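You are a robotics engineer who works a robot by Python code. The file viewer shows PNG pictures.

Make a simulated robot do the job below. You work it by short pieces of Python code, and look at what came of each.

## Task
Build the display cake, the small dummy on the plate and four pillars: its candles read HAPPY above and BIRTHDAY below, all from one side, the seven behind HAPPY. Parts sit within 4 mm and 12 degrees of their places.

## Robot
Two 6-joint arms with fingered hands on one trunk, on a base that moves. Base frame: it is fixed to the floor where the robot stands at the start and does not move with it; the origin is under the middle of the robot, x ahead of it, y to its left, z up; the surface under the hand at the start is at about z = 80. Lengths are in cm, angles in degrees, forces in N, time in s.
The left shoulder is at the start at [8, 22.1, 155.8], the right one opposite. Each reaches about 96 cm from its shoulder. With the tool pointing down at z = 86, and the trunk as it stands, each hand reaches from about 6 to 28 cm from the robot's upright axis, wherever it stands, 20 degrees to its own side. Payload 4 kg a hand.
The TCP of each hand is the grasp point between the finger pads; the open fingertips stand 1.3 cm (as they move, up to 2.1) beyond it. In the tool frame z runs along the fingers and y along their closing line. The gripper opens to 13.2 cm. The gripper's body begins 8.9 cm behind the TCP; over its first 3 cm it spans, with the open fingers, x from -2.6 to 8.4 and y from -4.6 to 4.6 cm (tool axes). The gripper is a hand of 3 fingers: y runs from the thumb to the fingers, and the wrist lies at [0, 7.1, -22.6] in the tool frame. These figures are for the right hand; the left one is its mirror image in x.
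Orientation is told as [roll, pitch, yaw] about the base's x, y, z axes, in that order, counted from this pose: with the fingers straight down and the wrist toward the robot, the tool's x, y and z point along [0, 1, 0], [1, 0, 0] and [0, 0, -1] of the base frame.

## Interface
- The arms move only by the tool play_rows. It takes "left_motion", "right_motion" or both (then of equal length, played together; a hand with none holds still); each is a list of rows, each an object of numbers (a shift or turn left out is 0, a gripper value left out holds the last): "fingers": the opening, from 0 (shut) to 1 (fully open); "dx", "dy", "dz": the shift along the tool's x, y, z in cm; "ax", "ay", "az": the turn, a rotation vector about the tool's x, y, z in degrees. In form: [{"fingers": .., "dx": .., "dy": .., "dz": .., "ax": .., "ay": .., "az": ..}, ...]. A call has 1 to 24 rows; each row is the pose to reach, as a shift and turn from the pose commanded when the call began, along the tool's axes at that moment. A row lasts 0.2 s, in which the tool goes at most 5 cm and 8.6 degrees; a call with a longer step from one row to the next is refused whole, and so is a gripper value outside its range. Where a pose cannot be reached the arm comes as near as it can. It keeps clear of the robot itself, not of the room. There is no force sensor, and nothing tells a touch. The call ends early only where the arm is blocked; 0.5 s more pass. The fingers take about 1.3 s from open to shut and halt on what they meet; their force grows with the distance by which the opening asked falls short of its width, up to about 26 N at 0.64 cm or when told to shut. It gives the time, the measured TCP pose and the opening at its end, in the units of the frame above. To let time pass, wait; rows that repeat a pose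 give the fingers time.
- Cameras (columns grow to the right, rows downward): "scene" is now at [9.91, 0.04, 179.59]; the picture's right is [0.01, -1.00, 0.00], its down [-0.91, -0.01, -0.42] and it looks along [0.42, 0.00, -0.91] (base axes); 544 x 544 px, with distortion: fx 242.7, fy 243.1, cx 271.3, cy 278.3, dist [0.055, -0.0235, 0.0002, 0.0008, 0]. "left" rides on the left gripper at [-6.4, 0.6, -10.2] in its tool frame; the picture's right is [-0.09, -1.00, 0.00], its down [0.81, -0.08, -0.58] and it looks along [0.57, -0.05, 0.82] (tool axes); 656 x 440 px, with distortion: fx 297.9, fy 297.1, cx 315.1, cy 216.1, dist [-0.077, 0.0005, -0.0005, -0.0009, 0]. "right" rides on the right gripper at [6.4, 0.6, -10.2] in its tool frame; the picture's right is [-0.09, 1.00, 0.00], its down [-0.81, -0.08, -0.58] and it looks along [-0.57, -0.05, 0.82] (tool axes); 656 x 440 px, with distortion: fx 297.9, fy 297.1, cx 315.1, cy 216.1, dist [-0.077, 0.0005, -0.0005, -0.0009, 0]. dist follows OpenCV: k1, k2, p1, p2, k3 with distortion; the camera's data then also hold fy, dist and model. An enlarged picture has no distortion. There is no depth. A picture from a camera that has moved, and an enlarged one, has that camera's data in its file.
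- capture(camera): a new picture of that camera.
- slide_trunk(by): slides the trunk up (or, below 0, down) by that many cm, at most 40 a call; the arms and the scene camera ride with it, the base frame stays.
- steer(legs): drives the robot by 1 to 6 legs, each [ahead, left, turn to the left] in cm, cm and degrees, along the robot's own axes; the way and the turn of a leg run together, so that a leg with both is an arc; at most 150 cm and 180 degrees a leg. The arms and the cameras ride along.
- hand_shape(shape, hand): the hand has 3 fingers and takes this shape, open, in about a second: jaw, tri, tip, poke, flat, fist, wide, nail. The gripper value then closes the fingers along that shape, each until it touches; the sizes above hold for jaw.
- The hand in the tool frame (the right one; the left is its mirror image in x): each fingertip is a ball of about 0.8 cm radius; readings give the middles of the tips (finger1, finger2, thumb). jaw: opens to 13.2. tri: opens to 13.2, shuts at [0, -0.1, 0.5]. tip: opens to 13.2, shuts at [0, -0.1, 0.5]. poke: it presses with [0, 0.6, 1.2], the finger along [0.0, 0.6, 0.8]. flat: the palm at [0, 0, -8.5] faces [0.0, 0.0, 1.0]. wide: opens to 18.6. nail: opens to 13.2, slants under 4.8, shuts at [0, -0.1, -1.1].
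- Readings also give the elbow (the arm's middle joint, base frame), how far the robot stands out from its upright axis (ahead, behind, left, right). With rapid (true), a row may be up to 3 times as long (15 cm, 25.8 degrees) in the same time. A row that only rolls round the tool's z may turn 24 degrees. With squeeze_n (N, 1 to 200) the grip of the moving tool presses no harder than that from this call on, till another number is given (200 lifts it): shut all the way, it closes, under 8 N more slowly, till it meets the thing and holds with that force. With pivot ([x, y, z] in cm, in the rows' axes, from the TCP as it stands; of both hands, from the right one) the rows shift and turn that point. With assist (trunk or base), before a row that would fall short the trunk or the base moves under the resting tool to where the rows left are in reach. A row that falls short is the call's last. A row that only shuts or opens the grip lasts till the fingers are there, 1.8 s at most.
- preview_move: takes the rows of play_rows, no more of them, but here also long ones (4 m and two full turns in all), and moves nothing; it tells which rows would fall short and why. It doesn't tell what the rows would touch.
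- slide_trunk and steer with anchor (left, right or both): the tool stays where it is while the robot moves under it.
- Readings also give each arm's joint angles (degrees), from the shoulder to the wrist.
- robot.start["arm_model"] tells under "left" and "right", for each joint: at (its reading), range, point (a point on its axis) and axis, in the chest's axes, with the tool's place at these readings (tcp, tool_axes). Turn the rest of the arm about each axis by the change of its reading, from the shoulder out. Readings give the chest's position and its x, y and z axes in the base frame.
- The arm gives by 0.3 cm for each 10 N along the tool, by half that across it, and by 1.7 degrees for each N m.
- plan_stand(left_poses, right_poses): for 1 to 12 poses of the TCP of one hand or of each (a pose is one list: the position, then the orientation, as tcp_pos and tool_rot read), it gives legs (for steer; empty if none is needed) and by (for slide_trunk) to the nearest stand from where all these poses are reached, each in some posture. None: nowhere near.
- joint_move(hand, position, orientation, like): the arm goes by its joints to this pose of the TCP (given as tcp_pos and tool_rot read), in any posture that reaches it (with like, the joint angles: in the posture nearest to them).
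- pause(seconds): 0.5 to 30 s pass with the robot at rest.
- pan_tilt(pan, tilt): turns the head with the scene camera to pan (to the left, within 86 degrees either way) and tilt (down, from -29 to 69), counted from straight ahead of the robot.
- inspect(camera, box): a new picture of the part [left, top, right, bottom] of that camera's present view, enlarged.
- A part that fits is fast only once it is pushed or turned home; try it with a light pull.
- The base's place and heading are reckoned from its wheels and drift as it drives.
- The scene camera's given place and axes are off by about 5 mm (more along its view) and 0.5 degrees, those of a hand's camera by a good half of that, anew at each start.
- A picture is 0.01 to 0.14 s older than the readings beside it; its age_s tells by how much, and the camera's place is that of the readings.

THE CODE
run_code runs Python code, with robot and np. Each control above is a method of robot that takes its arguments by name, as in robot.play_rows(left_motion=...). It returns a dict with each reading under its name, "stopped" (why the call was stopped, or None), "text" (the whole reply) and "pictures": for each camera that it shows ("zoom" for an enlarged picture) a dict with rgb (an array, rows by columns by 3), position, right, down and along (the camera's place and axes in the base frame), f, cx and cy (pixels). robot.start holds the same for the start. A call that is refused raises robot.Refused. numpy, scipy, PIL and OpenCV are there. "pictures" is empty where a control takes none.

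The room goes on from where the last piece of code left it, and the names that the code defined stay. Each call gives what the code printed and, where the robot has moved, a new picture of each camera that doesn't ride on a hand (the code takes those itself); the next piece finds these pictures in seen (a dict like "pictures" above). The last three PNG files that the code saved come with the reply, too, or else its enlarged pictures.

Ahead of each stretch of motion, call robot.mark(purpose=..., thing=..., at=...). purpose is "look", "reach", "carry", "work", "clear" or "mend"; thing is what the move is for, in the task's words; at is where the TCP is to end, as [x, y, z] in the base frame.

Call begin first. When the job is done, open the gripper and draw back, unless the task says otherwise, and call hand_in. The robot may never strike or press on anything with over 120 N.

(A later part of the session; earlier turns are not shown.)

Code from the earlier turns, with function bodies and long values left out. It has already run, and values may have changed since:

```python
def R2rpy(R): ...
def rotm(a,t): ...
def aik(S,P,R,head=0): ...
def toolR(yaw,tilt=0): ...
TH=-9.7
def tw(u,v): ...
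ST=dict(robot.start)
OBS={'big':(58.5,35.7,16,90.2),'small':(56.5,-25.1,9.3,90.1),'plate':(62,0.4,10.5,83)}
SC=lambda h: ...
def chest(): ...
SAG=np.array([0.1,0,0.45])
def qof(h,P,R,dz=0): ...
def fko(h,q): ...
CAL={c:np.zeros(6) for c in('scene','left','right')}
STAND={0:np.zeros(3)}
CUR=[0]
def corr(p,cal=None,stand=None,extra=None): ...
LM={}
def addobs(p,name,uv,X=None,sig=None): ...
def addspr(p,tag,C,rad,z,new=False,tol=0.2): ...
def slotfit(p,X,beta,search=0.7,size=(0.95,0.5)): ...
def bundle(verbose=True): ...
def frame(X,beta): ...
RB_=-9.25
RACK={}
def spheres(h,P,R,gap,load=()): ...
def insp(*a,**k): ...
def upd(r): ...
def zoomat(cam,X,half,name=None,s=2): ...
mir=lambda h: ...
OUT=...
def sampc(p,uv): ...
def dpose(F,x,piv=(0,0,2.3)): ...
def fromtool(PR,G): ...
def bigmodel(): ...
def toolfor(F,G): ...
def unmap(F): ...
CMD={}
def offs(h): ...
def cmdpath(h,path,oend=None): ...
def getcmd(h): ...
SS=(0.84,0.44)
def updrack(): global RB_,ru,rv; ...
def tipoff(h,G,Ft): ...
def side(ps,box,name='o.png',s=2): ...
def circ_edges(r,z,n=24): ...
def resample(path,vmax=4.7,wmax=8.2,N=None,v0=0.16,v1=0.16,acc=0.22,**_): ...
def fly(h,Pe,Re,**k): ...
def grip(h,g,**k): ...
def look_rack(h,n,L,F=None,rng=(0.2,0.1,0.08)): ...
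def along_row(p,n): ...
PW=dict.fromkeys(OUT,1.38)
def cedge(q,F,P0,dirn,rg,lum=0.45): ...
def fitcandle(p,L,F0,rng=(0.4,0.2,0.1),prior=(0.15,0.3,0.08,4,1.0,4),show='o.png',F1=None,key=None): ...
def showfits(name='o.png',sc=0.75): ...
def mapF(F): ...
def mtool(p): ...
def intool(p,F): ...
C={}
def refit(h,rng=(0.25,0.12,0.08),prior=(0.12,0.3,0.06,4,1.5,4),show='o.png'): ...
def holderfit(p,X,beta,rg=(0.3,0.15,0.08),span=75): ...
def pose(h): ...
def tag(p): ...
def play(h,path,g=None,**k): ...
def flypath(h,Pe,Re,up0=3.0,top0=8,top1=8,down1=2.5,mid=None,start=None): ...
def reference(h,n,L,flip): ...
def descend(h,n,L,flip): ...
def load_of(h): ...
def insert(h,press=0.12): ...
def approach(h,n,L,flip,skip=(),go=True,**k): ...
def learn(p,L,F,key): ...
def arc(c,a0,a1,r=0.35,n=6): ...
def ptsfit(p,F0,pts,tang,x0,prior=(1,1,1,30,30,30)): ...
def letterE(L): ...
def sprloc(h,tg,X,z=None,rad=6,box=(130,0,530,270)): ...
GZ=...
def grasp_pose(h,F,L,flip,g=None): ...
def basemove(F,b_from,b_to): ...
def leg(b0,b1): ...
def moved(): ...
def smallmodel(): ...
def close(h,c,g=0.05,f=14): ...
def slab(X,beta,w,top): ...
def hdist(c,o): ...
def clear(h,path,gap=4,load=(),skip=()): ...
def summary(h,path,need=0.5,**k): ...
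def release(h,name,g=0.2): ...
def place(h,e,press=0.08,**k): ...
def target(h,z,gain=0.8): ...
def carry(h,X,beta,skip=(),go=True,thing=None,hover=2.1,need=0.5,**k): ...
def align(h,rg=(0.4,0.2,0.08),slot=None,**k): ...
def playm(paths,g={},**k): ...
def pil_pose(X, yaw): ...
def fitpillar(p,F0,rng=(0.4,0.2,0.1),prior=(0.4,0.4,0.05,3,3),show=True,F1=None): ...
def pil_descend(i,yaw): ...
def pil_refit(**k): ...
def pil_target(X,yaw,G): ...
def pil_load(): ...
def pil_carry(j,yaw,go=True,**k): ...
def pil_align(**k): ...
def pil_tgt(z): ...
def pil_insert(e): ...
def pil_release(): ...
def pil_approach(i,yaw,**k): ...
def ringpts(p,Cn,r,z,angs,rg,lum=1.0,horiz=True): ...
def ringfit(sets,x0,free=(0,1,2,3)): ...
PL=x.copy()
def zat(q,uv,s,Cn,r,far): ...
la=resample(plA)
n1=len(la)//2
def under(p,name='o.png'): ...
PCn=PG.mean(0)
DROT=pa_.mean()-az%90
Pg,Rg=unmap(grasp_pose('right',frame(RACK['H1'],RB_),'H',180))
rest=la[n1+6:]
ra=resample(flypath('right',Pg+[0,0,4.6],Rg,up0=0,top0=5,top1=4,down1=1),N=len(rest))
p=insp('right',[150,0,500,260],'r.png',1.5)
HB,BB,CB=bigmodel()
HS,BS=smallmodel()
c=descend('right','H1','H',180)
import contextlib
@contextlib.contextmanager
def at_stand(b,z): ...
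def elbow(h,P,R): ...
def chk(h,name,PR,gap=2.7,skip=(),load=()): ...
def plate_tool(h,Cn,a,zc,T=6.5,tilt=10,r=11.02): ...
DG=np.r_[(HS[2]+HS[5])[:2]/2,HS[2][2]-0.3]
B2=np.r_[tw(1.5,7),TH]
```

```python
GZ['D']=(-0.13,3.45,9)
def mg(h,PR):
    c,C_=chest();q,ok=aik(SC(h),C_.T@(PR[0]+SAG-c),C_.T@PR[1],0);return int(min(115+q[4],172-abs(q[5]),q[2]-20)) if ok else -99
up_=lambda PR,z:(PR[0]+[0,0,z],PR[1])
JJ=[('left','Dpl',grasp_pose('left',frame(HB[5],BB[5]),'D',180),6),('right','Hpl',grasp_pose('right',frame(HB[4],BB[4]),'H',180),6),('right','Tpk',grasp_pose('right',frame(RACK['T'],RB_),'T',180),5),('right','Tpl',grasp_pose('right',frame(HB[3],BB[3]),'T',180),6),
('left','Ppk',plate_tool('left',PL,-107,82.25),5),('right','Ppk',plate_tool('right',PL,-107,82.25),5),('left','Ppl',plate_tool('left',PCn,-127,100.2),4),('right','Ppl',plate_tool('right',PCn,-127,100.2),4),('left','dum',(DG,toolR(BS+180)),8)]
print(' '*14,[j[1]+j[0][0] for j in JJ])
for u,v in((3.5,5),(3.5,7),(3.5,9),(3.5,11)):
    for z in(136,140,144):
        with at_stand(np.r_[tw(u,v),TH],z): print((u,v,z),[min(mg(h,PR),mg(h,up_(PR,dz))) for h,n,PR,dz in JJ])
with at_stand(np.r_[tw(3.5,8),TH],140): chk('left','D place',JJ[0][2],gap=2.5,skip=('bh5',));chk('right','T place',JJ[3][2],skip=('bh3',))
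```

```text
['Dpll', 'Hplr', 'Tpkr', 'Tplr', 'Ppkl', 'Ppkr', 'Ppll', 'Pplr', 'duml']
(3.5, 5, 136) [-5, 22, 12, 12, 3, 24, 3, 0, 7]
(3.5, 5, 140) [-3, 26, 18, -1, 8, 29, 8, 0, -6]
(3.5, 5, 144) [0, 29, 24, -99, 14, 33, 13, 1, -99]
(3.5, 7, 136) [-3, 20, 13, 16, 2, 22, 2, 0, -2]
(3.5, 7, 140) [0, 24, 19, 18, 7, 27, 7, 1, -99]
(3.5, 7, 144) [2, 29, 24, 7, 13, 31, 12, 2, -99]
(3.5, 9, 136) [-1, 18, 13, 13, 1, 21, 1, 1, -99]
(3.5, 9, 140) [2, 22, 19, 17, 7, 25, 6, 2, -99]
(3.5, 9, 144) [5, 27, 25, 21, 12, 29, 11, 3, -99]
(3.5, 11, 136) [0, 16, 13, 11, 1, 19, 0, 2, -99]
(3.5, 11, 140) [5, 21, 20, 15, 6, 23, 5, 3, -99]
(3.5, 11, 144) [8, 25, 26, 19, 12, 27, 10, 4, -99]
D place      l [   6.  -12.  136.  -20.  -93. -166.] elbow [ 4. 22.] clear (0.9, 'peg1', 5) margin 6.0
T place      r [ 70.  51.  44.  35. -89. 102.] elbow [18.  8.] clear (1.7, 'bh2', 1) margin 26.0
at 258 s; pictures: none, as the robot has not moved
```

```python
Pg,Rg=unmap(grasp_pose('left',frame(RACK['D'],RB_),'D',180))
ra=resample(flypath('right',(10,-62,101),toolR(85),up0=5,top0=6,top1=0,down1=0),v0=0.1)
lb=resample(flypath('left',Pg+[0,0,4.2],Rg,up0=0,top0=0.5,top1=9,down1=1.5));nd=max(0,len(ra)+3-len(lb));lb=[CMD['left']]*nd+lb;ra=ra+[ra[-1]]*(len(lb)-len(ra))
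OBS.pop('H1');summary('right',ra,gap=1,load=load_of('right'));summary('left',lb,gap=2.7)
def armgap(a,b):
    o=[]
    for (Pa,Ra),(Pb,Rb) in zip(a,b):
        S=[]
        for h,P,R in(('left',Pa,Ra),('right',Pb,Rb)):
            _,_,E,W=fko(h,qof(h,P,R));S.append(spheres(h,P,R,3)+[(E+(W-E)*t,7-2*min(t*2,1)) for t in(0,.25,.5,.75)])
        o.append(round(min(np.linalg.norm(c-d)-r-s for c,r in S[0] for d,s in S[1])))
    print('between the arms',o);return min(o)
assert armgap(lb,ra)>3
robot.mark(purpose='reach',thing='candle D',at=Pg.round(1).tolist())
playm({'left':lb,'right':ra})
c=descend('left','D','D',180);close('left',c,g=0.05,f=12);refit('right');showfits()
```

```text
right 19 rows; clearance [1.0, 1.1, 1.7, 2.2, 2.8, 5.2, 8.8, 12.1, 13.1, 14.3, 15.9, 17.9, 19.9, 21.6, 22.9, 23.6, 23.6, 23.6, 23.6] min (1.0, 'table', 11) joint margin 11.0
left 19 rows; clearance [10.4, 10.4, 10.4, 10.4, 10.4, 10.4, 10.4, 10.8, 9.9, 8.5, 7.6, 6.6, 6.1, 4.6, 3.4, 3.5, 4.8, 3.5, 2.4] min (2.4, 'D', 0) joint margin 14.0
between the arms [17, 16, 15, 16, 19, 21, 24, 26, 27, 28, 27, 25, 23, 20, 17, 14, 12, 12, 12]
left at [ 30.64 -33.58  90.99] [ -9.1  -3.3 171.1] gap 2.72 read-cmd [ 0.   -0.1  -0.09  0.14  0.07  0.05] t 263.2 chest z 147.46
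right at [ 10.03 -62.05 101.01] [ 0.1 -0.  85. ] gap 0.91 read-cmd [ 0.06 -0.08  0.01  0.03  0.26  0.07] t 263.2 chest z 147.46
holder from above [ 0.12 -0.06  0.  ] 32 34
left at [ 30.73 -33.56  86.86] [ -9.1  -3.3 171.1] gap 2.72 read-cmd [-0.05 -0.07  0.03  0.21  0.09  0.02] t 264.4 chest z 147.46
holder [ 0.11 -0.05  0.  ] 34 34
fit D: delta [ 0.    0.   -0.   -0.08 -0.   -0.05] inliers 106 / 108 tang shift [ 0. -0. -0.]
  end [-1.4  0.3] outward -0.11  end [1.  3.7] outward 0.0
fit D: delta [ 0.   -0.   -0.   -0.   -0.01  0.  ] inliers 118 / 120 tang shift [ 0. -0. -0.]
grip point in tool [0.02 0.05 0.46] (aim [0, 0.08, 0.45] )
left gap 1.05 [[-1.19, 1.27, 0.55], [1.25, 1.11, 0.51], [0.01, -1.21, 0.35]]
fit D: delta [ 0.04 -0.02  0.    0.35  0.78 -0.52] inliers 101 / 117 tang shift [-0.  0.  0.]
fit H: delta [-0.05 -0.05  0.04 -0.4  -0.52  0.34] inliers 110 / 132 tang shift [-0.02 -0.07  0.04]
at 266 s; pictures: scene, o.png
```

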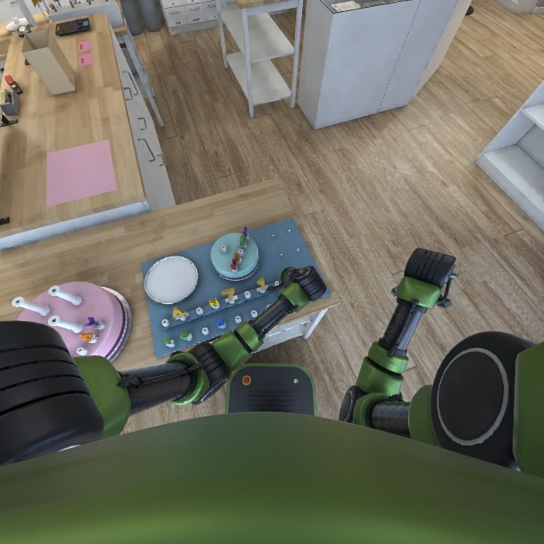

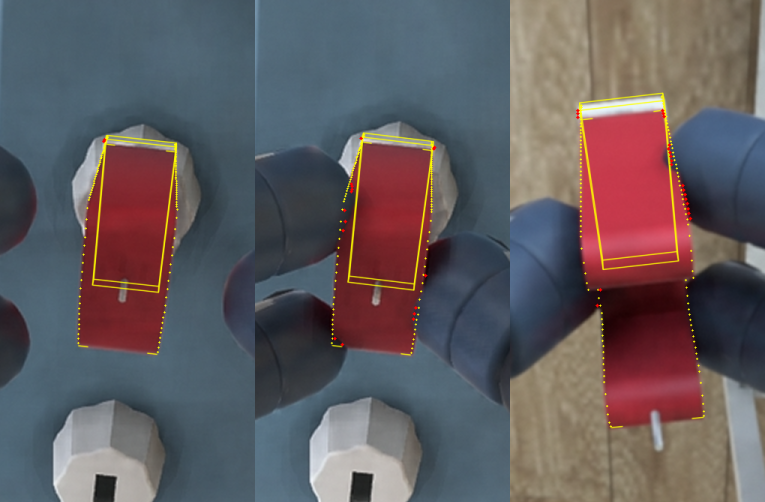

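```python
print(pose('left')[0],pose('right')[0]); print(list(OBS.keys()))
print(CMD['left'][0],CMD['right'][0])
print(HB,BB,CB,HS,BS)
```

```text
[ 30.72 -33.56  86.85] [ 10.03 -62.05 101.01]
['big', 'small', 'plate', 'peg0', 'peg1', 'peg2', 'peg3', 'bh0', 'bh1', 'bh2', 'bh3', 'bh4', 'bh5', 'bh6', 'bh7', 'T', 'P1', 'E', 'D', 'N4', 'N', 'S7', 'N1', 'sh0', 'sh1', 'sh2', 'sh3', 'sh4', 'sh5']
[ 30.76 -33.52  86.84] [ 10. -62. 101.]
[[55.52 48.22 91.54]
 [51.54 46.58 91.54]
 [48.32 43.71 91.53]
 [46.23 39.93 91.54]
 [45.52 35.67 91.54]
 [46.28 31.42 91.54]
 [48.43 27.67 91.54]
 [51.68 24.83 91.55]] [-77.51 -58.03 -38.56 -19.09   0.38  19.86  39.33  58.8 ] [58.29 35.76] [[ 49.74 -22.76  89.62]
 [ 52.31 -25.27  89.62]
 [ 54.87 -27.78  89.62]
 [ 57.44 -30.3   89.62]
 [ 60.01 -32.81  89.62]
 [ 59.62 -22.93  89.62]] 45.629939231318254
at 266 s; pictures: none, as the robot has not moved
```

```python
B2=np.r_[tw(3,10),TH];b0=np.array(ST['robot x, y, heading'],float);print(B2,leg(b0,B2))
GD=C['left']['G'];GH=C['right']['G']
for z in(147.46,144.5,142):
    print('--- chest',z)
    with at_stand(B2,z):
        for dz in(0,6,14):
            chk('left',f'D+{dz}',toolfor(frame(HB[5]+[0,0,dz],BB[5]),GD),gap=1,skip=('bh5',))
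        for dz in(0,6,14):
            chk('right',f'H+{dz}',toolfor(frame(HB[4]+[0,0,dz],BB[4]),GH),gap=1,skip=('bh4',))
        for dz in(0,6,14):
            chk('right',f'Tpick+{dz}',grasp_pose('right',frame(RACK['T']+[0,0,dz],RB_),'T',180),skip=('T',))
        for dz in(0,6,14):
            chk('right',f'Tplace+{dz}',grasp_pose('right',frame(HB[3]+[0,0,dz],BB[3]),'T',180),gap=1,skip=('bh3',))
print(RACK)
```

```text
[ 4.64  9.35 -9.7 ] [-0.21076780307980375, 19.336805527021507, 20.8]
--- chest 147.46
D+0          l [   3.  -16.  126.  -22.  -81. -158.] elbow [ 1. 22.] clear (1.2, 'peg1', 5) margin 14.0
D+6          l [   3.  -12.  134.  -22.  -92. -162.] elbow [ 3. 22.] clear (4.4, 'bh6', 0) margin 10.0
D+14         l [   3.   -4.  142.  -23. -107. -168.] elbow [ 9. 22.] clear (10.0, 'peg1', 2) margin 4.0
H+0          r [ 67.  34.  61.  30. -75. 120.] elbow [17.  0.] clear (2.2, 'bh3', 1) margin 40.0
H+6          r [ 67.  34.  70.  30. -83. 125.] elbow [17.  0.] clear (5.2, 'peg1', 5) margin 32.0
H+14         r [ 67.  38.  78.  29. -93. 130.] elbow [18.  2.] clear (9.8, 'peg1', 2) margin 22.0
Tpick+0      r [ 54.  -7. 104.  29. -76. 124.] elbow [  7. -22.] clear (3.0, 'P1', 0) margin 39.0
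Tpick+6      r [ 54.  -6. 113.  29. -85. 129.] elbow [  7. -22.] clear (4.7, 'N4', 5) margin 30.0
Tpick+14     r [ 54.  -2. 123.  29. -97. 136.] elbow [  9. -20.] clear (8.7, 'N4', 2) margin 18.0
Tplace+0     r [ 69.  48.  38.  36. -80.  97.] elbow [18.  6.] clear (1.3, 'bh2', 1) margin 25.0
Tplace+6     r [ 69.  47.  50.  35. -89. 104.] elbow [18.  6.] clear (4.6, 'bh2', 1) margin 26.0
Tplace+14    r [ 69.  49.  60.  36. -99. 110.] elbow [18.  7.] clear (11.1, 'peg2', 2) margin 16.0
--- chest 144.5
D+0          l [   3.  -14.  130.  -22.  -87. -160.] elbow [ 2. 22.] clear (1.2, 'peg1', 5) margin 12.0
D+6          l [   3.  -10.  137.  -22.  -97. -164.] elbow [ 5. 22.] clear (4.4, 'bh6', 0) margin 8.0
D+14         l [   3.    0.  144.  -24. -113. -171.] elbow [12. 22.] clear (10.0, 'peg1', 2) margin 1.0
H+0          r [ 67.  34.  66.  30. -79. 123.] elbow [17.  0.] clear (2.2, 'bh3', 1) margin 36.0
H+6          r [ 67.  35.  73.  29. -87. 127.] elbow [17.  1.] clear (5.2, 'peg1', 5) margin 28.0
H+14         r [ 67.  39.  80.  30. -96. 132.] elbow [18.  3.] clear (9.8, 'peg1', 2) margin 19.0
Tpick+0      r [ 54.  -7. 109.  29. -80. 127.] elbow [  7. -22.] clear (3.0, 'P1', 0) margin 35.0
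Tpick+6      r [ 54.  -5. 117.  28. -89. 132.] elbow [  8. -21.] clear (4.7, 'N4', 5) margin 26.0
Tpick+14     r [  54.    0.  126.   29. -102.  138.] elbow [ 10. -19.] clear (8.7, 'N4', 2) margin 13.0
Tplace+0     r [ 69.  47.  45.  35. -85. 101.] elbow [18.  6.] clear (1.3, 'bh2', 1) margin 30.0
Tplace+6     r [ 69.  47.  55.  35. -93. 106.] elbow [18.  6.] clear (4.6, 'bh2', 1) margin 22.0
Tplace+14    r [  69.   50.   62.   36. -102.  112.] elbow [19.  7.] clear (11.1, 'peg2', 2) margin 13.0
--- chest 142
D+0          l [   3.  -13.  133.  -22.  -91. -161.] elbow [ 3. 22.] clear (1.2, 'peg1', 5) margin 11.0
D+6          l [   3.   -7.  140.  -22. -102. -166.] elbow [ 7. 22.] clear (4.4, 'bh6', 0) margin 6.0
D+14         l [   3.    4.  146.  -25. -118. -174.] elbow [14. 22.] clear (10.0, 'peg1', 2) margin -3.0
H+0          r [ 67.  34.  69.  30. -83. 125.] elbow [17.  0.] clear (2.2, 'bh3', 1) margin 32.0
H+6          r [ 67.  36.  76.  29. -90. 129.] elbow [17.  1.] clear (5.2, 'peg1', 5) margin 25.0
H+14         r [ 67.  41.  81.  30. -99. 134.] elbow [18.  3.] clear (9.8, 'peg1', 2) margin 16.0
Tpick+0      r [ 54.  -6. 112.  29. -84. 129.] elbow [  7. -22.] clear (3.0, 'P1', 0) margin 31.0
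Tpick+6      r [ 54.  -3. 120.  28. -93. 134.] elbow [  8. -21.] clear (4.7, 'N4', 5) margin 22.0
Tpick+14     r [  54.    3.  128.   30. -106.  141.] elbow [ 11. -17.] clear (8.7, 'N4', 2) margin 9.0
Tplace+0     r [ 69.  47.  50.  35. -89. 103.] elbow [18.  6.] clear (1.3, 'bh2', 1) margin 26.0
Tplace+6     r [ 69.  48.  57.  35. -96. 108.] elbow [18.  6.] clear (4.6, 'bh2', 1) margin 19.0
Tplace+14    r [  69.   52.   64.   36. -104.  114.] elbow [19.  8.] clear (11.1, 'peg2', 2) margin 11.0
{'T': array([37.78,  9.29, 82.65]), 'P1': array([36.77,  3.17, 82.65]), 'Y1': array([35.76, -2.95, 82.65]), 'E': array([34.75, -9.07, 82.65]), 'A1': array([ 33.75, -15.18,  82.65]), 'B': array([ 32.74, -21.3 ,  82.65]), 'H1': array([ 31.73, -27.42,  82.65]), 'D': array([ 30.72, -33.54,  82.65]), 'P2': array([ 29.72, -39.65,  82.65]), 'R': array([ 28.71, -45.77,  82.65]), 'I': array([45.16,  8.09, 84.28]), 'N4': array([44.15,  1.97, 84.28]), 'Y2': array([43.15, -4.14, 84.28]), 'N': array([ 42.14, -10.26,  84.28]), 'S7': array([ 41.13, -16.38,  84.28]), 'A2': array([ 40.12, -22.5 ,  84.28]), 'N1': array([ 39.12, -28.61,  84.28]), 'H2': array([ 38.11, -34.73,  84.28])}
at 266 s; pictures: none, as the robot has not moved
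```

```python
for z in(147.46,144.5):
  for a in(-102,-107):
    print('--- chest',z,'a',a)
    with at_stand(B2,z):
        for h in('left','right'):
            for nm,Cn,aa,zc in(('pick',PL,a,82.25),('up',PL,a,95),('up2',(np.array(PL[:2])+np.array(PCn[:2]))/2,a-10,104),('over',PCn,a+DROT,103),('place',PCn,a+DROT,100.2)):
                chk(h,nm,plate_tool(h,Cn,aa,zc),gap=4.9,skip=('plate',))
```

```text
--- chest 147.46 a -102
pick         l [-18.  25.  58. -28. -92. -73.] elbow [26. 16.] clear (0.5, 'table', 2) margin 23.0
up           l [ -18.   24.   81.  -30. -111.  -84.] elbow [25. 16.] clear (9.6, 'big', 2) margin 4.0
up2          l [   1.   20.  102.  -31. -112. -118.] elbow [24. 22.] clear (3.3, 'peg0', 2) margin 3.0
over         l [  21.   21.  100.  -21.  -99. -141.] elbow [23. 28.] clear (3.5, 'peg3', 0) margin 16.0
place        l [  21.   19.   97.  -21.  -95. -139.] elbow [22. 28.] clear (0.8, 'peg3', 0) margin 20.0
pick         r [  5.  19.  63. -50. -79. -88.] elbow [ 23. -21.] clear (0.4, 'table', 0) margin 36.0
up           r [   5.   18.   86.  -49.  -94. -105.] elbow [ 23. -21.] clear (8.5, 'small', 0) margin 21.0
up2          r [  27.   19.  100.  -36.  -84. -137.] elbow [ 22. -15.] clear (13.9, 'bh7', 2) margin 31.0
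over         r [  48.   27.   85.  -17.  -66. -159.] elbow [21. -7.] clear (3.5, 'peg1', 1) margin 13.0
place        r [  48.   26.   82.  -17.  -62. -158.] elbow [21. -7.] clear (1.5, 'peg1', 2) margin 14.0
--- chest 147.46 a -107
pick         l [-18.  26.  57. -29. -89. -77.] elbow [26. 16.] clear (0.5, 'table', 2) margin 26.0
up           l [ -18.   24.   80.  -30. -108.  -88.] elbow [26. 16.] clear (9.9, 'big', 2) margin 7.0
up2          l [   1.   21.  101.  -30. -110. -121.] elbow [24. 22.] clear (3.4, 'peg0', 2) margin 5.0
over         l [  21.   21.   99.  -19.  -97. -144.] elbow [23. 28.] clear (3.4, 'peg3', 0) margin 18.0
place        l [  21.   19.   97.  -19.  -93. -143.] elbow [23. 28.] clear (0.7, 'peg3', 0) margin 22.0
pick         r [  5.  16.  67. -50. -76. -93.] elbow [ 22. -21.] clear (0.4, 'table', 0) margin 39.0
up           r [   5.   15.   89.  -48.  -91. -109.] elbow [ 21. -21.] clear (8.4, 'small', 0) margin 24.0
up2          r [  28.   17.  102.  -32.  -81. -142.] elbow [ 21. -15.] clear (13.6, 'bh7', 2) margin 30.0
over         r [  49.   27.   86.  -11.  -65. -166.] elbow [21. -7.] clear (3.3, 'peg1', 1) margin 6.0
place        r [  49.   25.   83.  -12.  -61. -165.] elbow [20. -7.] clear (1.3, 'peg1', 2) margin 7.0
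--- chest 144.5 a -102
pick         l [-18.  24.  65. -28. -97. -75.] elbow [25. 16.] clear (0.5, 'table', 2) margin 18.0
up           l [ -18.   25.   85.  -31. -115.  -86.] elbow [26. 16.] clear (9.6, 'big', 2) margin 0.0
up2          l [   1.   22.  104.  -32. -116. -120.] elbow [25. 22.] clear (3.3, 'peg0', 2) margin -1.0
over         l [  21.   23.  102.  -21. -103. -142.] elbow [24. 29.] clear (3.5, 'peg3', 0) margin 12.0
place        l [  21.   21.  100.  -21.  -99. -141.] elbow [23. 28.] clear (0.8, 'peg3', 0) margin 16.0
pick         r [  5.  18.  69. -49. -83. -93.] elbow [ 23. -21.] clear (0.4, 'table', 0) margin 32.0
up           r [   5.   19.   90.  -49.  -97. -109.] elbow [ 23. -21.] clear (8.5, 'small', 0) margin 18.0
up2          r [  27.   21.  102.  -36.  -87. -140.] elbow [ 23. -14.] clear (13.9, 'bh7', 2) margin 28.0
over         r [  48.   29.   88.  -16.  -70. -161.] elbow [22. -6.] clear (3.5, 'peg1', 1) margin 11.0
place        r [  48.   27.   85.  -17.  -66. -160.] elbow [21. -7.] clear (1.5, 'peg1', 2) margin 12.0
--- chest 144.5 a -107
pick         l [-18.  24.  64. -29. -94. -80.] elbow [26. 16.] clear (0.5, 'table', 2) margin 21.0
up           l [ -18.   25.   84.  -31. -112.  -90.] elbow [26. 16.] clear (9.9, 'big', 2) margin 3.0
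up2          l [   1.   23.  103.  -31. -114. -124.] elbow [26. 22.] clear (3.4, 'peg0', 2) margin 1.0
over         l [  21.   23.  102.  -20. -101. -146.] elbow [24. 29.] clear (3.4, 'peg3', 0) margin 14.0
place        l [  21.   21.   99.  -19.  -98. -144.] elbow [23. 28.] clear (0.7, 'peg3', 0) margin 17.0
pick         r [  5.  15.  73. -49. -80. -97.] elbow [ 21. -21.] clear (0.4, 'table', 0) margin 35.0
up           r [   5.   16.   93.  -48.  -94. -113.] elbow [ 22. -21.] clear (8.4, 'small', 0) margin 21.0
up2          r [  28.   19.  105.  -32.  -85. -144.] elbow [ 22. -14.] clear (13.6, 'bh7', 2) margin 28.0
over         r [  49.   28.   89.  -11.  -69. -167.] elbow [21. -6.] clear (3.3, 'peg1', 1) margin 5.0
place        r [  49.   27.   86.  -11.  -65. -166.] elbow [21. -7.] clear (1.3, 'peg1', 2) margin 6.0
at 266 s; pictures: none, as the robot has not moved
```

```python
B2=np.r_[tw(2.3,10),TH]
PD=toolfor(frame(HB[5],BB[5]),GD);Pc=(PD[0]+np.r_[tw(-1.5,-2),0],PD[1]);Pc[0][2]=106
Pc1=basemove(Pc,B2,b0);print(Pc1[0],R2rpy(Pc1[1]))
pa=resample(flypath('left',Pc1[0],Pc1[1],up0=4,top0=9,top1=0,down1=0),v0=0.1,v1=0.16)
summary('left',pa,gap=1,load=load_of('left'),skip=('D',))
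print(armgap(pa,[CMD['right']]*len(pa)))
print(np.array([np.r_[P,R2rpy(R)] for P,R in pa]).round(1))
```

```text
[ 43.4   -4.11 106.  ] [  -8.35   -3.62 -179.89]
left 13 rows; clearance [1.0, 2.8, 4.6, 3.4, 2.3, 0.9, 3.7, 2.9, 4.2, 6.6, 9.2, 8.4, 8.1] min (0.9, 'N1', 11) joint margin 10.0
Traceback (most recent call last):
  File "code119", line 5, in <module>
    summary('left',pa,gap=1,load=load_of('left'),skip=('D',))
    ~~~~~~~^^^^^^^^^^^^^^^^^^^^^^^^^^^^^^^^^^^^^^^^^^^^^^^^^^
  File "code66", line 31, in summary
    assert len(cl)<9 or min(cl[4:-4])>=1.5,'too tight in flight'
           ^^^^^^^^^^^^^^^^^^^^^^^^^^^^^^^
AssertionError: too tight in flight
at 266 s; pictures: none, as the robot has not moved
```

```python
for up0,top0 in((6,12),(8,10),(9,12)):
    pa=resample(flypath('left',Pc1[0],Pc1[1],up0=up0,top0=top0,top1=0,down1=0),v0=0.1,v1=0.16)
    try: summary('left',pa,gap=1,load=load_of('left'),skip=('D',))
    except AssertionError as e: print(e)
print(armgap(pa,[CMD['right']]*len(pa)))
print(np.array([np.r_[P,R2rpy(R)] for P,R in pa]).round(1))
```

```text
left 13 rows; clearance [1.1, 3.0, 5.0, 5.2, 3.4, 2.7, 4.4, 4.4, 5.2, 6.9, 9.3, 8.5, 8.1] min (1.1, 'table', 11) joint margin 10.0
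left 13 rows; clearance [1.1, 3.1, 5.1, 6.0, 4.1, 3.2, 4.4, 4.6, 5.3, 6.8, 9.2, 8.6, 8.1] min (1.1, 'table', 11) joint margin 10.0
left 14 rows; clearance [1.0, 2.9, 4.8, 6.2, 5.7, 4.2, 4.6, 6.3, 5.8, 6.3, 7.6, 9.6, 8.6, 8.1] min (1.0, 'table', 11) joint margin 10.0
between the arms [13, 13, 12, 11, 13, 17, 21, 26, 28, 29, 29, 29, 29, 29]
11
[[  30.8  -33.5   87.8   -9.    -3.3  171. ]
 [  30.8  -33.5   89.6   -9.    -3.3  171. ]
 [  30.8  -33.5   92.5   -9.    -3.3  171. ]
 [  30.8  -33.6   96.2   -9.    -3.2  171. ]
 [  32.6  -33.   100.1   -8.4   -2.6  170.9]
 [  35.4  -30.3  102.3   -8.2   -2.9  171.7]
 [  38.   -26.8  103.5   -8.1   -3.3  172.7]
 [  40.2  -22.9  104.2   -8.    -3.6  173.9]
 [  41.9  -18.8  104.7   -8.1   -3.8  175.1]
 [  43.1  -14.5  105.1   -8.1   -3.9  176.4]
 [  43.6  -10.5  105.5   -8.2   -3.8  177.8]
 [  43.7   -7.4  105.7   -8.3   -3.8  178.8]
 [  43.5   -5.3  105.9   -8.3   -3.7  179.6]
 [  43.4   -4.1  106.    -8.3   -3.6 -179.9]]
at 266 s; pictures: none, as the robot has not moved
```

```python
pa=resample(flypath('left',Pc1[0],Pc1[1],up0=8,top0=10,top1=0,down1=0),v0=0.08,v1=0.16)
robot.mark(purpose='carry',thing='candle D',at=(PD[0]).round(1).tolist())
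play('left',pa);OBS.pop('D',None)
F=refit('left');print(F[0])
```

```text
left at [ 43.44  -4.03 105.92] [  -8.5   -3.6 -179.9] gap 1.08 read-cmd [ 0.08  0.14 -0.15  0.23  0.04 -0.11] t 269.5 chest z 147.34
fit D: delta [ 0.03  0.02  0.05  1.35  0.68 -0.81] inliers 99 / 116 tang shift [-0.01  0.1   0.05]
[ 43.54  -4.11 101.76]
at 269 s; pictures: scene, 591_zoom.png
```

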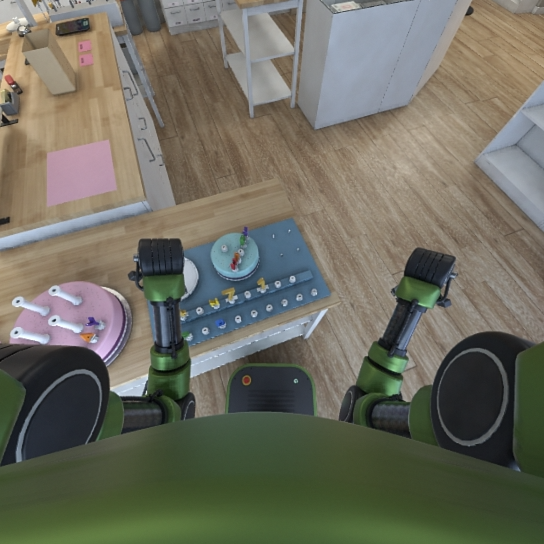

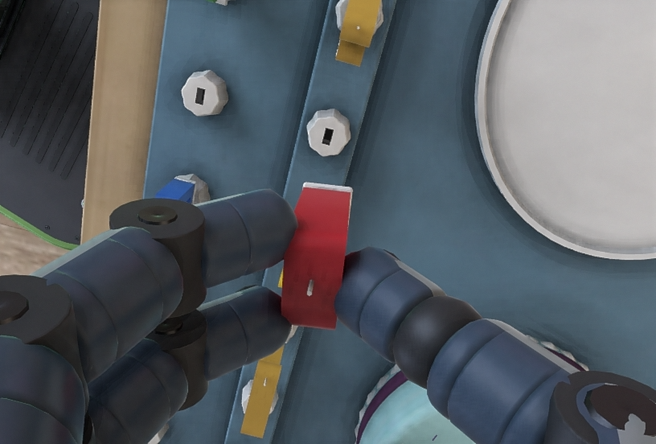

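```python
b0=np.array(ST['robot x, y, heading'],float);L=leg(b0,B2);print(L)
r=upd(robot.steer(legs=[L]));print(r['stopped'],ST['robot x, y, heading'],ST['chest position'],ST['t'])
moved();CUR[0]=2;STAND[2]=np.zeros(3)
p1=zoomat('scene',np.r_[CB,90],48,'a.png');p2=zoomat('scene',np.r_[56.8,-25.7,88],40,'b.png')
```

```text
[-0.9030631324954309, 19.209745557476325, 20.8]
None [3.62, 9.11, -9.1] [3.65, 9.19, 147.36] 271.9
at 272 s; pictures: scene, a.png, b.png
```

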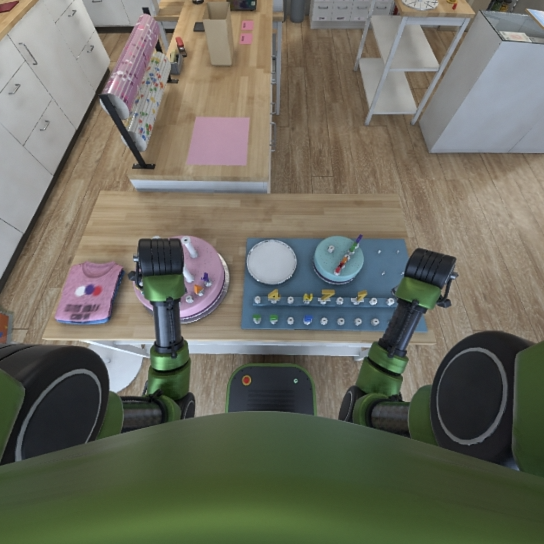

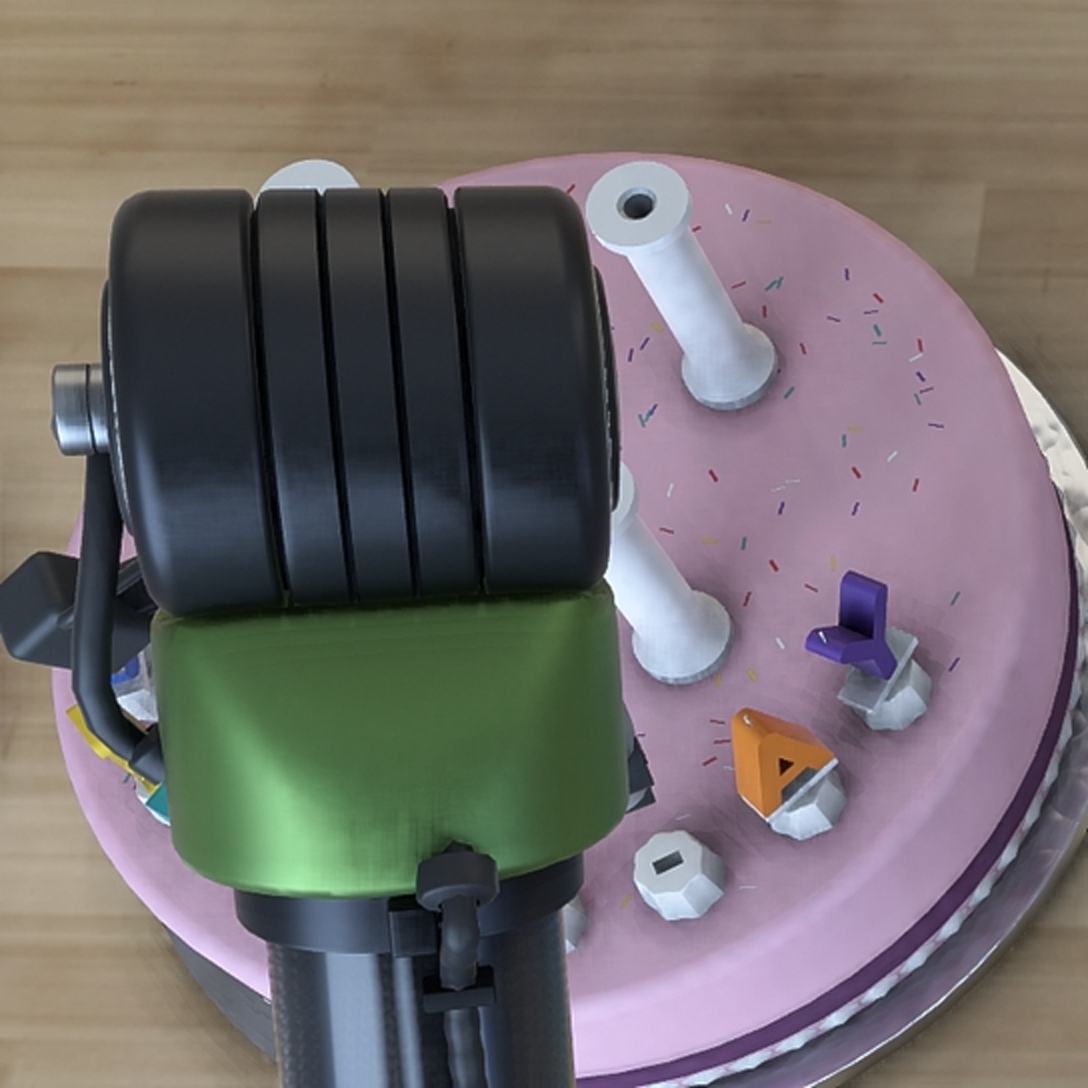

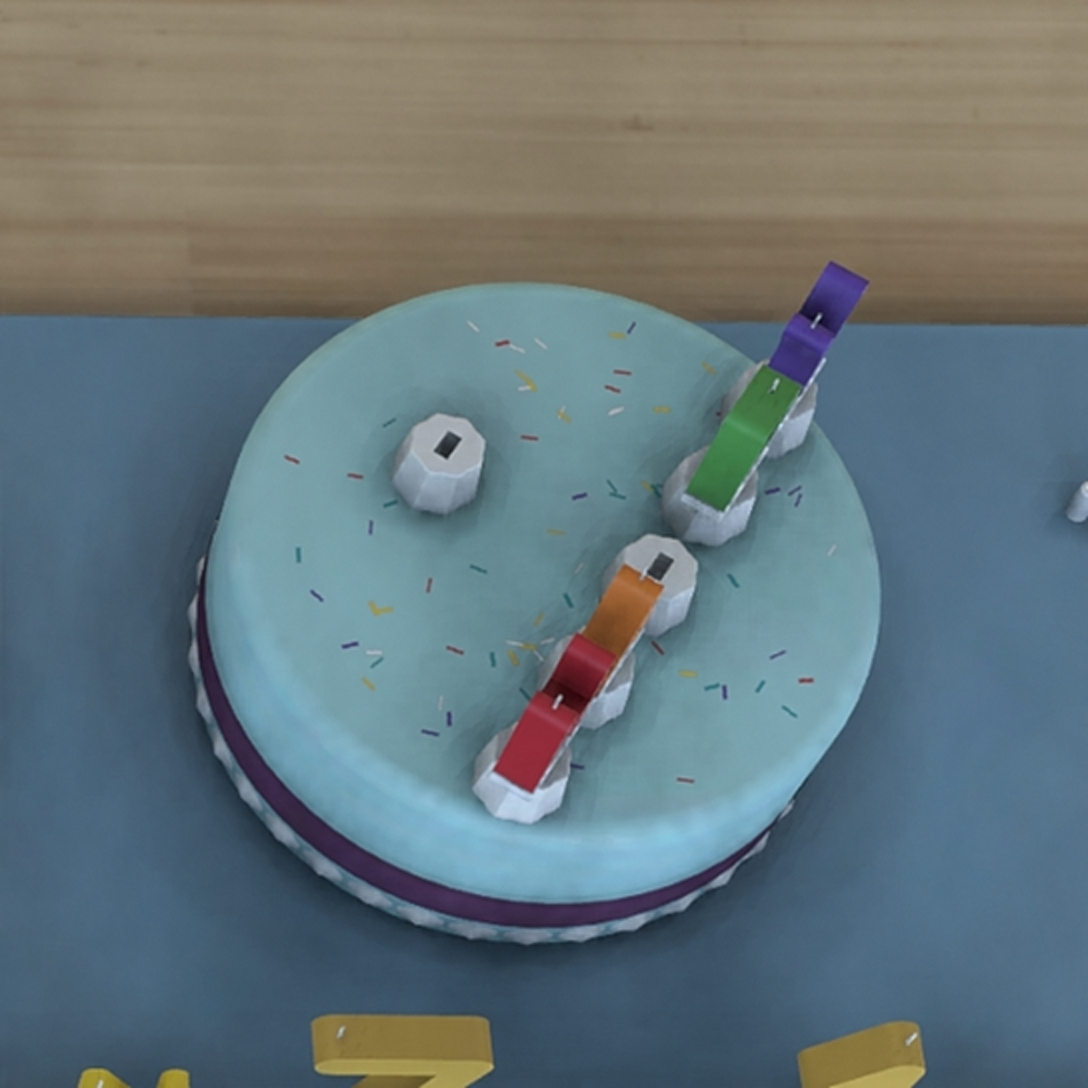

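```python
zs=np.median([LM[n][2] for n in LM if n.startswith('small#')]);zb=np.median([LM[n][2] for n in LM if n.startswith('big#')]);print(zs,zb)
addspr(p1,'big',CB,14.5,zb);addspr(p2,'small',np.array([56.8,-25.7]),8.5,zs)
p3=insp('left',[130,0,530,270],'c.png');addspr(p3,'big',CB,14.5,zb)
bundle()
HBn,BBn,CBn=bigmodel();print(HBn-HB,BBn-BB)
```

```text
88.5 89.8733087211286
big 48 found 39 matched, shift [-0.16  0.05]
small 40 found 15 matched, shift [-0.04  0.03]
big 66 found 51 matched, shift [-0.08  0.07]
scene [ 0.32 -0.73  0.85 -0.59 -0.16 -0.22] +- [0.1  0.15 0.21 0.07 0.06 0.04]
left [ 0.06  0.12 -0.3   0.21  0.02  0.04] +- [0.03 0.13 0.18 0.06 0.05 0.05]
right [0.21 0.24 0.34 0.15 0.02 0.11] +- [0.07 0.14 0.19 0.17 0.18 0.12]
tops [89.95 88.01] stands {1: array([0.12, 0.06, 0.12]), 2: array([ 0.08, -0.01, -0.14])}
('scene', 1):130/0.1/1.0 ('scene', 0):64/0.2/0.8 ('left', 0):33/0.5/7.9 ('left', 0):66/0.2/15.9 ('right', 0):15/0.7/1.4 ('scene', 0):18/0.1/0.2 ('right', 0):16/0.6/1.1 ('left', 1):5/0.2/0.4 ('left', 1):6/0.4/0.5 ('scene', 0):10/0.3/0.9 ('right', 0):5/0.2/0.4 ('right', 0):4/0.4/0.6 ('scene', 0):1/1.2/1.2 ('scene', 1):4/0.5/1.2 ('left', 2):1/0.2/0.2 ('left', 4):1/0.3/0.3 ('scene', 4):1/0.1/0.1 ('left', 5):80/0.1/0.4 ('scene', 5):21/0.1/0.3 ('left', 6):50/0.2/0.4 ('left', 6):1/0.2/0.2 ('left', 12):4/0.3/0.4 ('left', 12):1/0.3/0.3 ('scene', 29):21/0.1/0.3 ('scene', 29):84/0.1/0.5 ('left', 29):1/0.3/0.3 ('scene', 0):1/0.3/0.3 ('right', 122):2/0.3/0.4 ('scene', 129):39/0.1/0.4 ('scene', 129):15/0.1/0.2 ('left', 129):51/0.1/0.5
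centre [58.28 35.77] r 12.76 z 91.62 angles [102.49 121.92 141.37 160.89 180.37 199.84 219.38 238.86] step 19.485989990251593
[[-0.    0.01  0.08]
 [-0.    0.01  0.08]
 [-0.    0.02  0.08]
 [-0.01  0.02  0.08]
 [-0.01  0.02  0.08]
 [-0.01  0.01  0.08]
 [-0.    0.01  0.07]
 [-0.    0.01  0.08]] [-0.06 -0.04 -0.03 -0.01 -0.    0.01  0.03  0.04]
at 272 s; pictures: c.png
```

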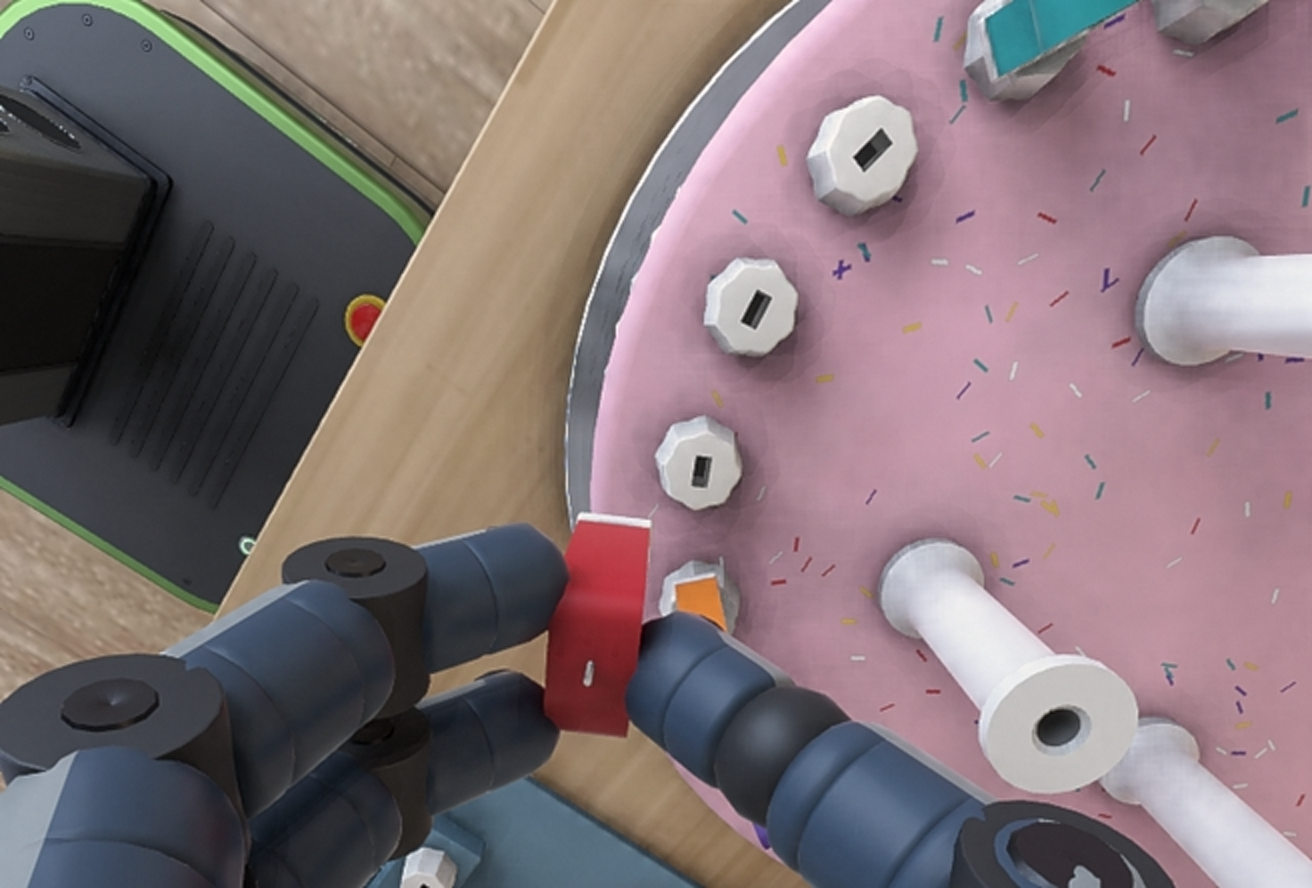

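```python
HB[:,:2]=HBn[:,:2];BB=BBn;CB=CBn
for i in(3,4,5):
    pz=zoomat('left',HB[i],40);Xs,uv,sz=slotfit(pz,HB[i],BB[i],0.4,SS);d,k,m=holderfit(pz,HB[i],BB[i]);print(i,Xs-HB[i],sz,d,k,m)
pa=carry('left',HB[5],BB[5],skip=('bh5',),go=False,up0=0,top0=0,top1=5,down1=3)
print(np.array([np.r_[P,R2rpy(R)] for P,R in pa]).round(1))
```

```text
3 [0.06 0.   0.  ] (np.float64(0.86), np.float64(0.46)) [ 0.04 -0.01  0.  ] 32 34
4 [ 0.06 -0.01  0.  ] (np.float64(0.86), np.float64(0.46)) [ 0.04 -0.02  0.  ] 34 34
5 [ 0.05 -0.03  0.  ] (np.float64(0.86), np.float64(0.46)) [ 0.03 -0.02  0.  ] 34 34
left 6 rows; clearance [4.6, 3.7, 2.4, 1.5, 1.5, 1.5] min (1.5, 'bh6', 12) joint margin 8.0
[[  44.8   30.7  105.7   -8.5   -4.  -158.7]
 [  45.7   31.2  104.6   -8.6   -4.3 -158.7]
 [  46.2   31.6  102.4   -8.5   -4.6 -158.6]
 [  46.2   31.6  100.1   -8.5   -4.6 -158.6]
 [  46.2   31.6   98.6   -8.5   -4.6 -158.6]
 [  46.2   31.6   97.8   -8.5   -4.6 -158.6]]
at 272 s; pictures: 614_zoom.png, 616_zoom.png, 618_zoom.png
```

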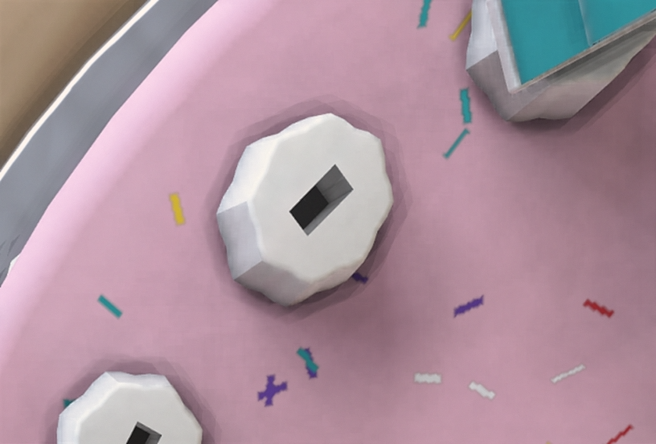

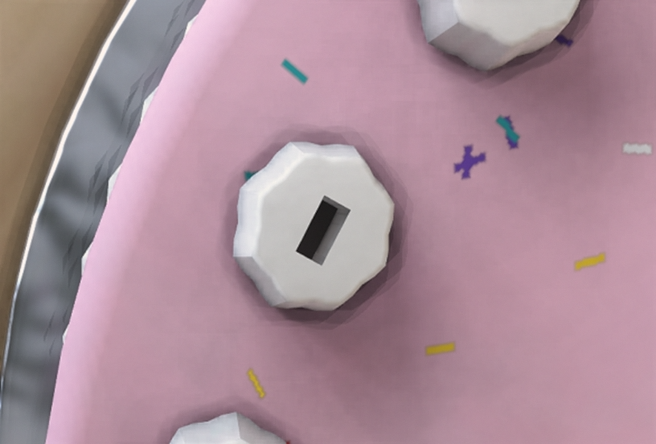

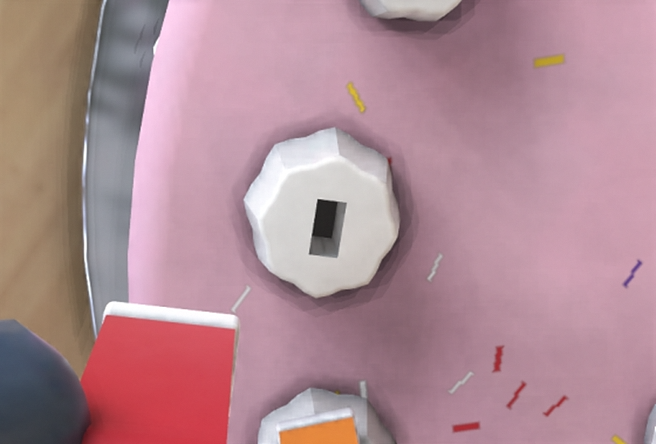

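```python
C['left']['slot']=(HB[4].copy(),BB[4])
e=carry('left',HB[5],BB[5],skip=('bh5',),up0=0,top0=0,top1=5,down1=3)
showfits()
```

```text
left 6 rows; clearance [4.6, 3.7, 2.4, 1.5, 1.5, 1.5] min (1.5, 'bh6', 12) joint margin 8.0
left at [46.15 31.59 97.76] [  -8.5   -4.6 -158.7] gap 1.08 read-cmd [-0.03 -0.   -0.07  0.01  0.06 -0.06] t 273.6 chest z 147.4
fit D: delta [ 0.08  0.03  0.01  1.45  1.15 -1.31] inliers 99 / 117 tang shift [0.01 0.12 0.01]
holder [ 0.01 -0.11  0.  ] 32 34 slot [ 0.01 -0.09  0.  ] (np.float64(0.86), np.float64(0.44)) | tang off [-0.09  0.02] plate over holder 2.02 turn [ 0.08  0.48 -0.54]
at 274 s; pictures: scene, o.png
```

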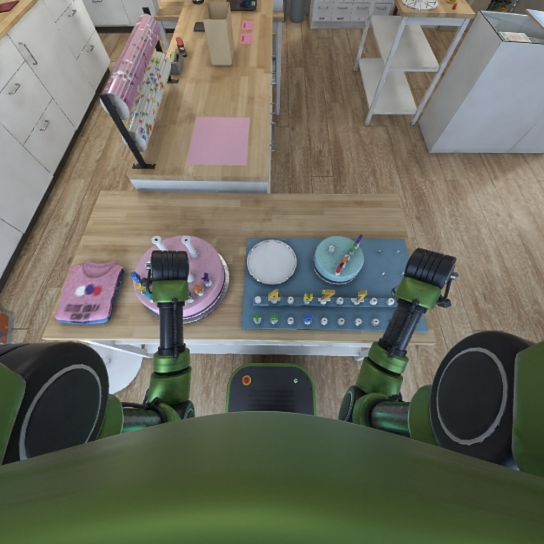

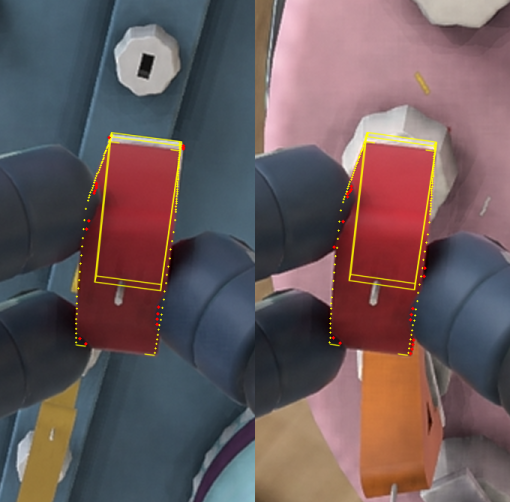

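```python
ok=place('left',e);print(ok);showfits()
```

```text
left at [46.21 31.58 96.52] [  -7.9   -4.7 -158.2] gap 1.08 read-cmd [ 0.08  0.04 -0.01 -0.05 -0.07 -0.08] t 274.8 chest z 147.4
fit D: delta [ 0.08  0.01  0.03  0.73  0.97 -1.05] inliers 96 / 118 tang shift [0.02 0.06 0.03]
holder [ 0.03 -0.05  0.  ] 33 35 slot [ 0.03 -0.02  0.  ] (np.float64(0.86), np.float64(0.45)) | tang off [ 0.05 -0.02] plate over holder 0.81 turn [-0.67 -0.24  0.25]
shift in hand [-0.   -0.04  0.02] 0.8
left at [46.19 31.55 95.63] [  -7.9   -4.7 -158.2] gap 1.03 read-cmd [ 0.06 -0.01 -0.05 -0.11 -0.07 -0.07] t 275.9 chest z 147.4
fit D: delta [ 0.06  0.04  0.06 -1.18  0.76 -0.56] inliers 94 / 119 tang shift [ 0.02 -0.03  0.06]
holder [-0.02 -0.11  0.  ] 31 34 slot [-0.02 -0.1   0.  ] (np.float64(0.86), np.float64(0.45)) | tang off [ 0.03 -0.06] plate over holder -0.06 turn [-2.59 -0.5   0.73]
True
at 276 s; pictures: scene, o.png
```

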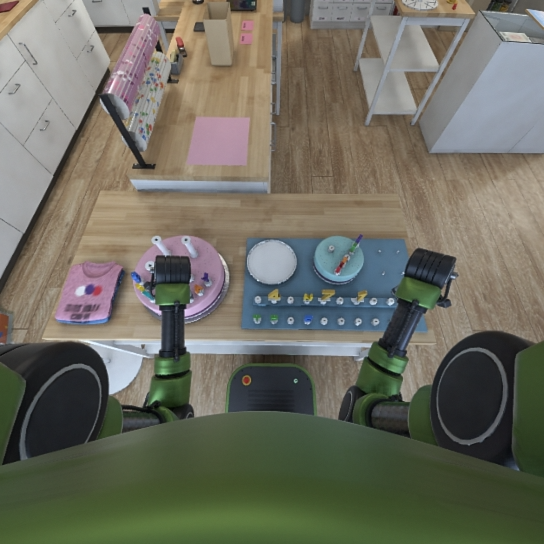

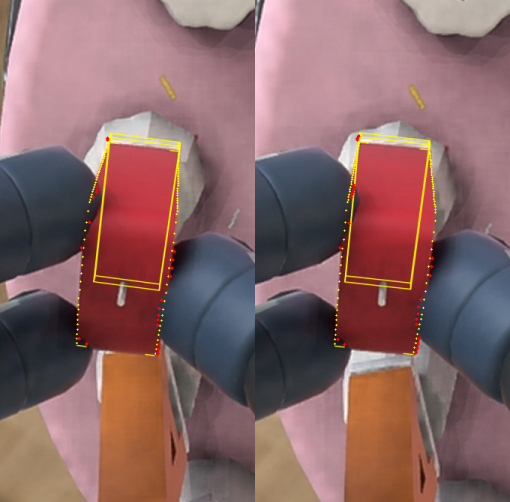

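```python
F=refit('right');showfits()
b2=np.array(ST['robot x, y, heading'],float)
PT=unmap(grasp_pose('right',frame(HB[3],BB[3]),'T',180));PT2=(PT[0]+[0,0,9],PT[1])
PH=unmap(toolfor(frame(HB[4],BB[4]),C['right']['G']))
Rl=CMD['left'][1]
for P,y in(((35,62,108),-140),((40,60,106),-140),((38,64,104),-130),((42,66,104),-130),((30,62,104),-130)):
    PRl=(np.array(P,float),toolR(y));print(P,y,qof('left',*PRl).round(0),mg('left',PRl),end=' ');armgap([PRl]*3,[PH,PT,PT2])
```

```text
fit H: delta [-0.03 -0.    0.15 -0.81 -1.72  1.75] inliers 110 / 129 tang shift [ 0.08 -0.05  0.15]
(35, 62, 108) -140 [ 70.   0. 133.  13. -96. 165.] 6 between the arms [8, 7, 6]
(40, 60, 106) -140 [ 60.  -0. 130.   7. -91. 171.] 0 between the arms [6, 3, 3]
(38, 64, 104) -130 [ 65.   1. 125.   4. -87. 175.] -3 between the arms [7, 5, 5]
(42, 66, 104) -130 [ 62.   6. 118.   2. -85. 178.] -5 between the arms [5, 3, 5]
(30, 62, 104) -130 [ 76.  -7. 134.  11. -88. 166.] 5 between the arms [8, 8, 9]
at 276 s; pictures: o.png
```

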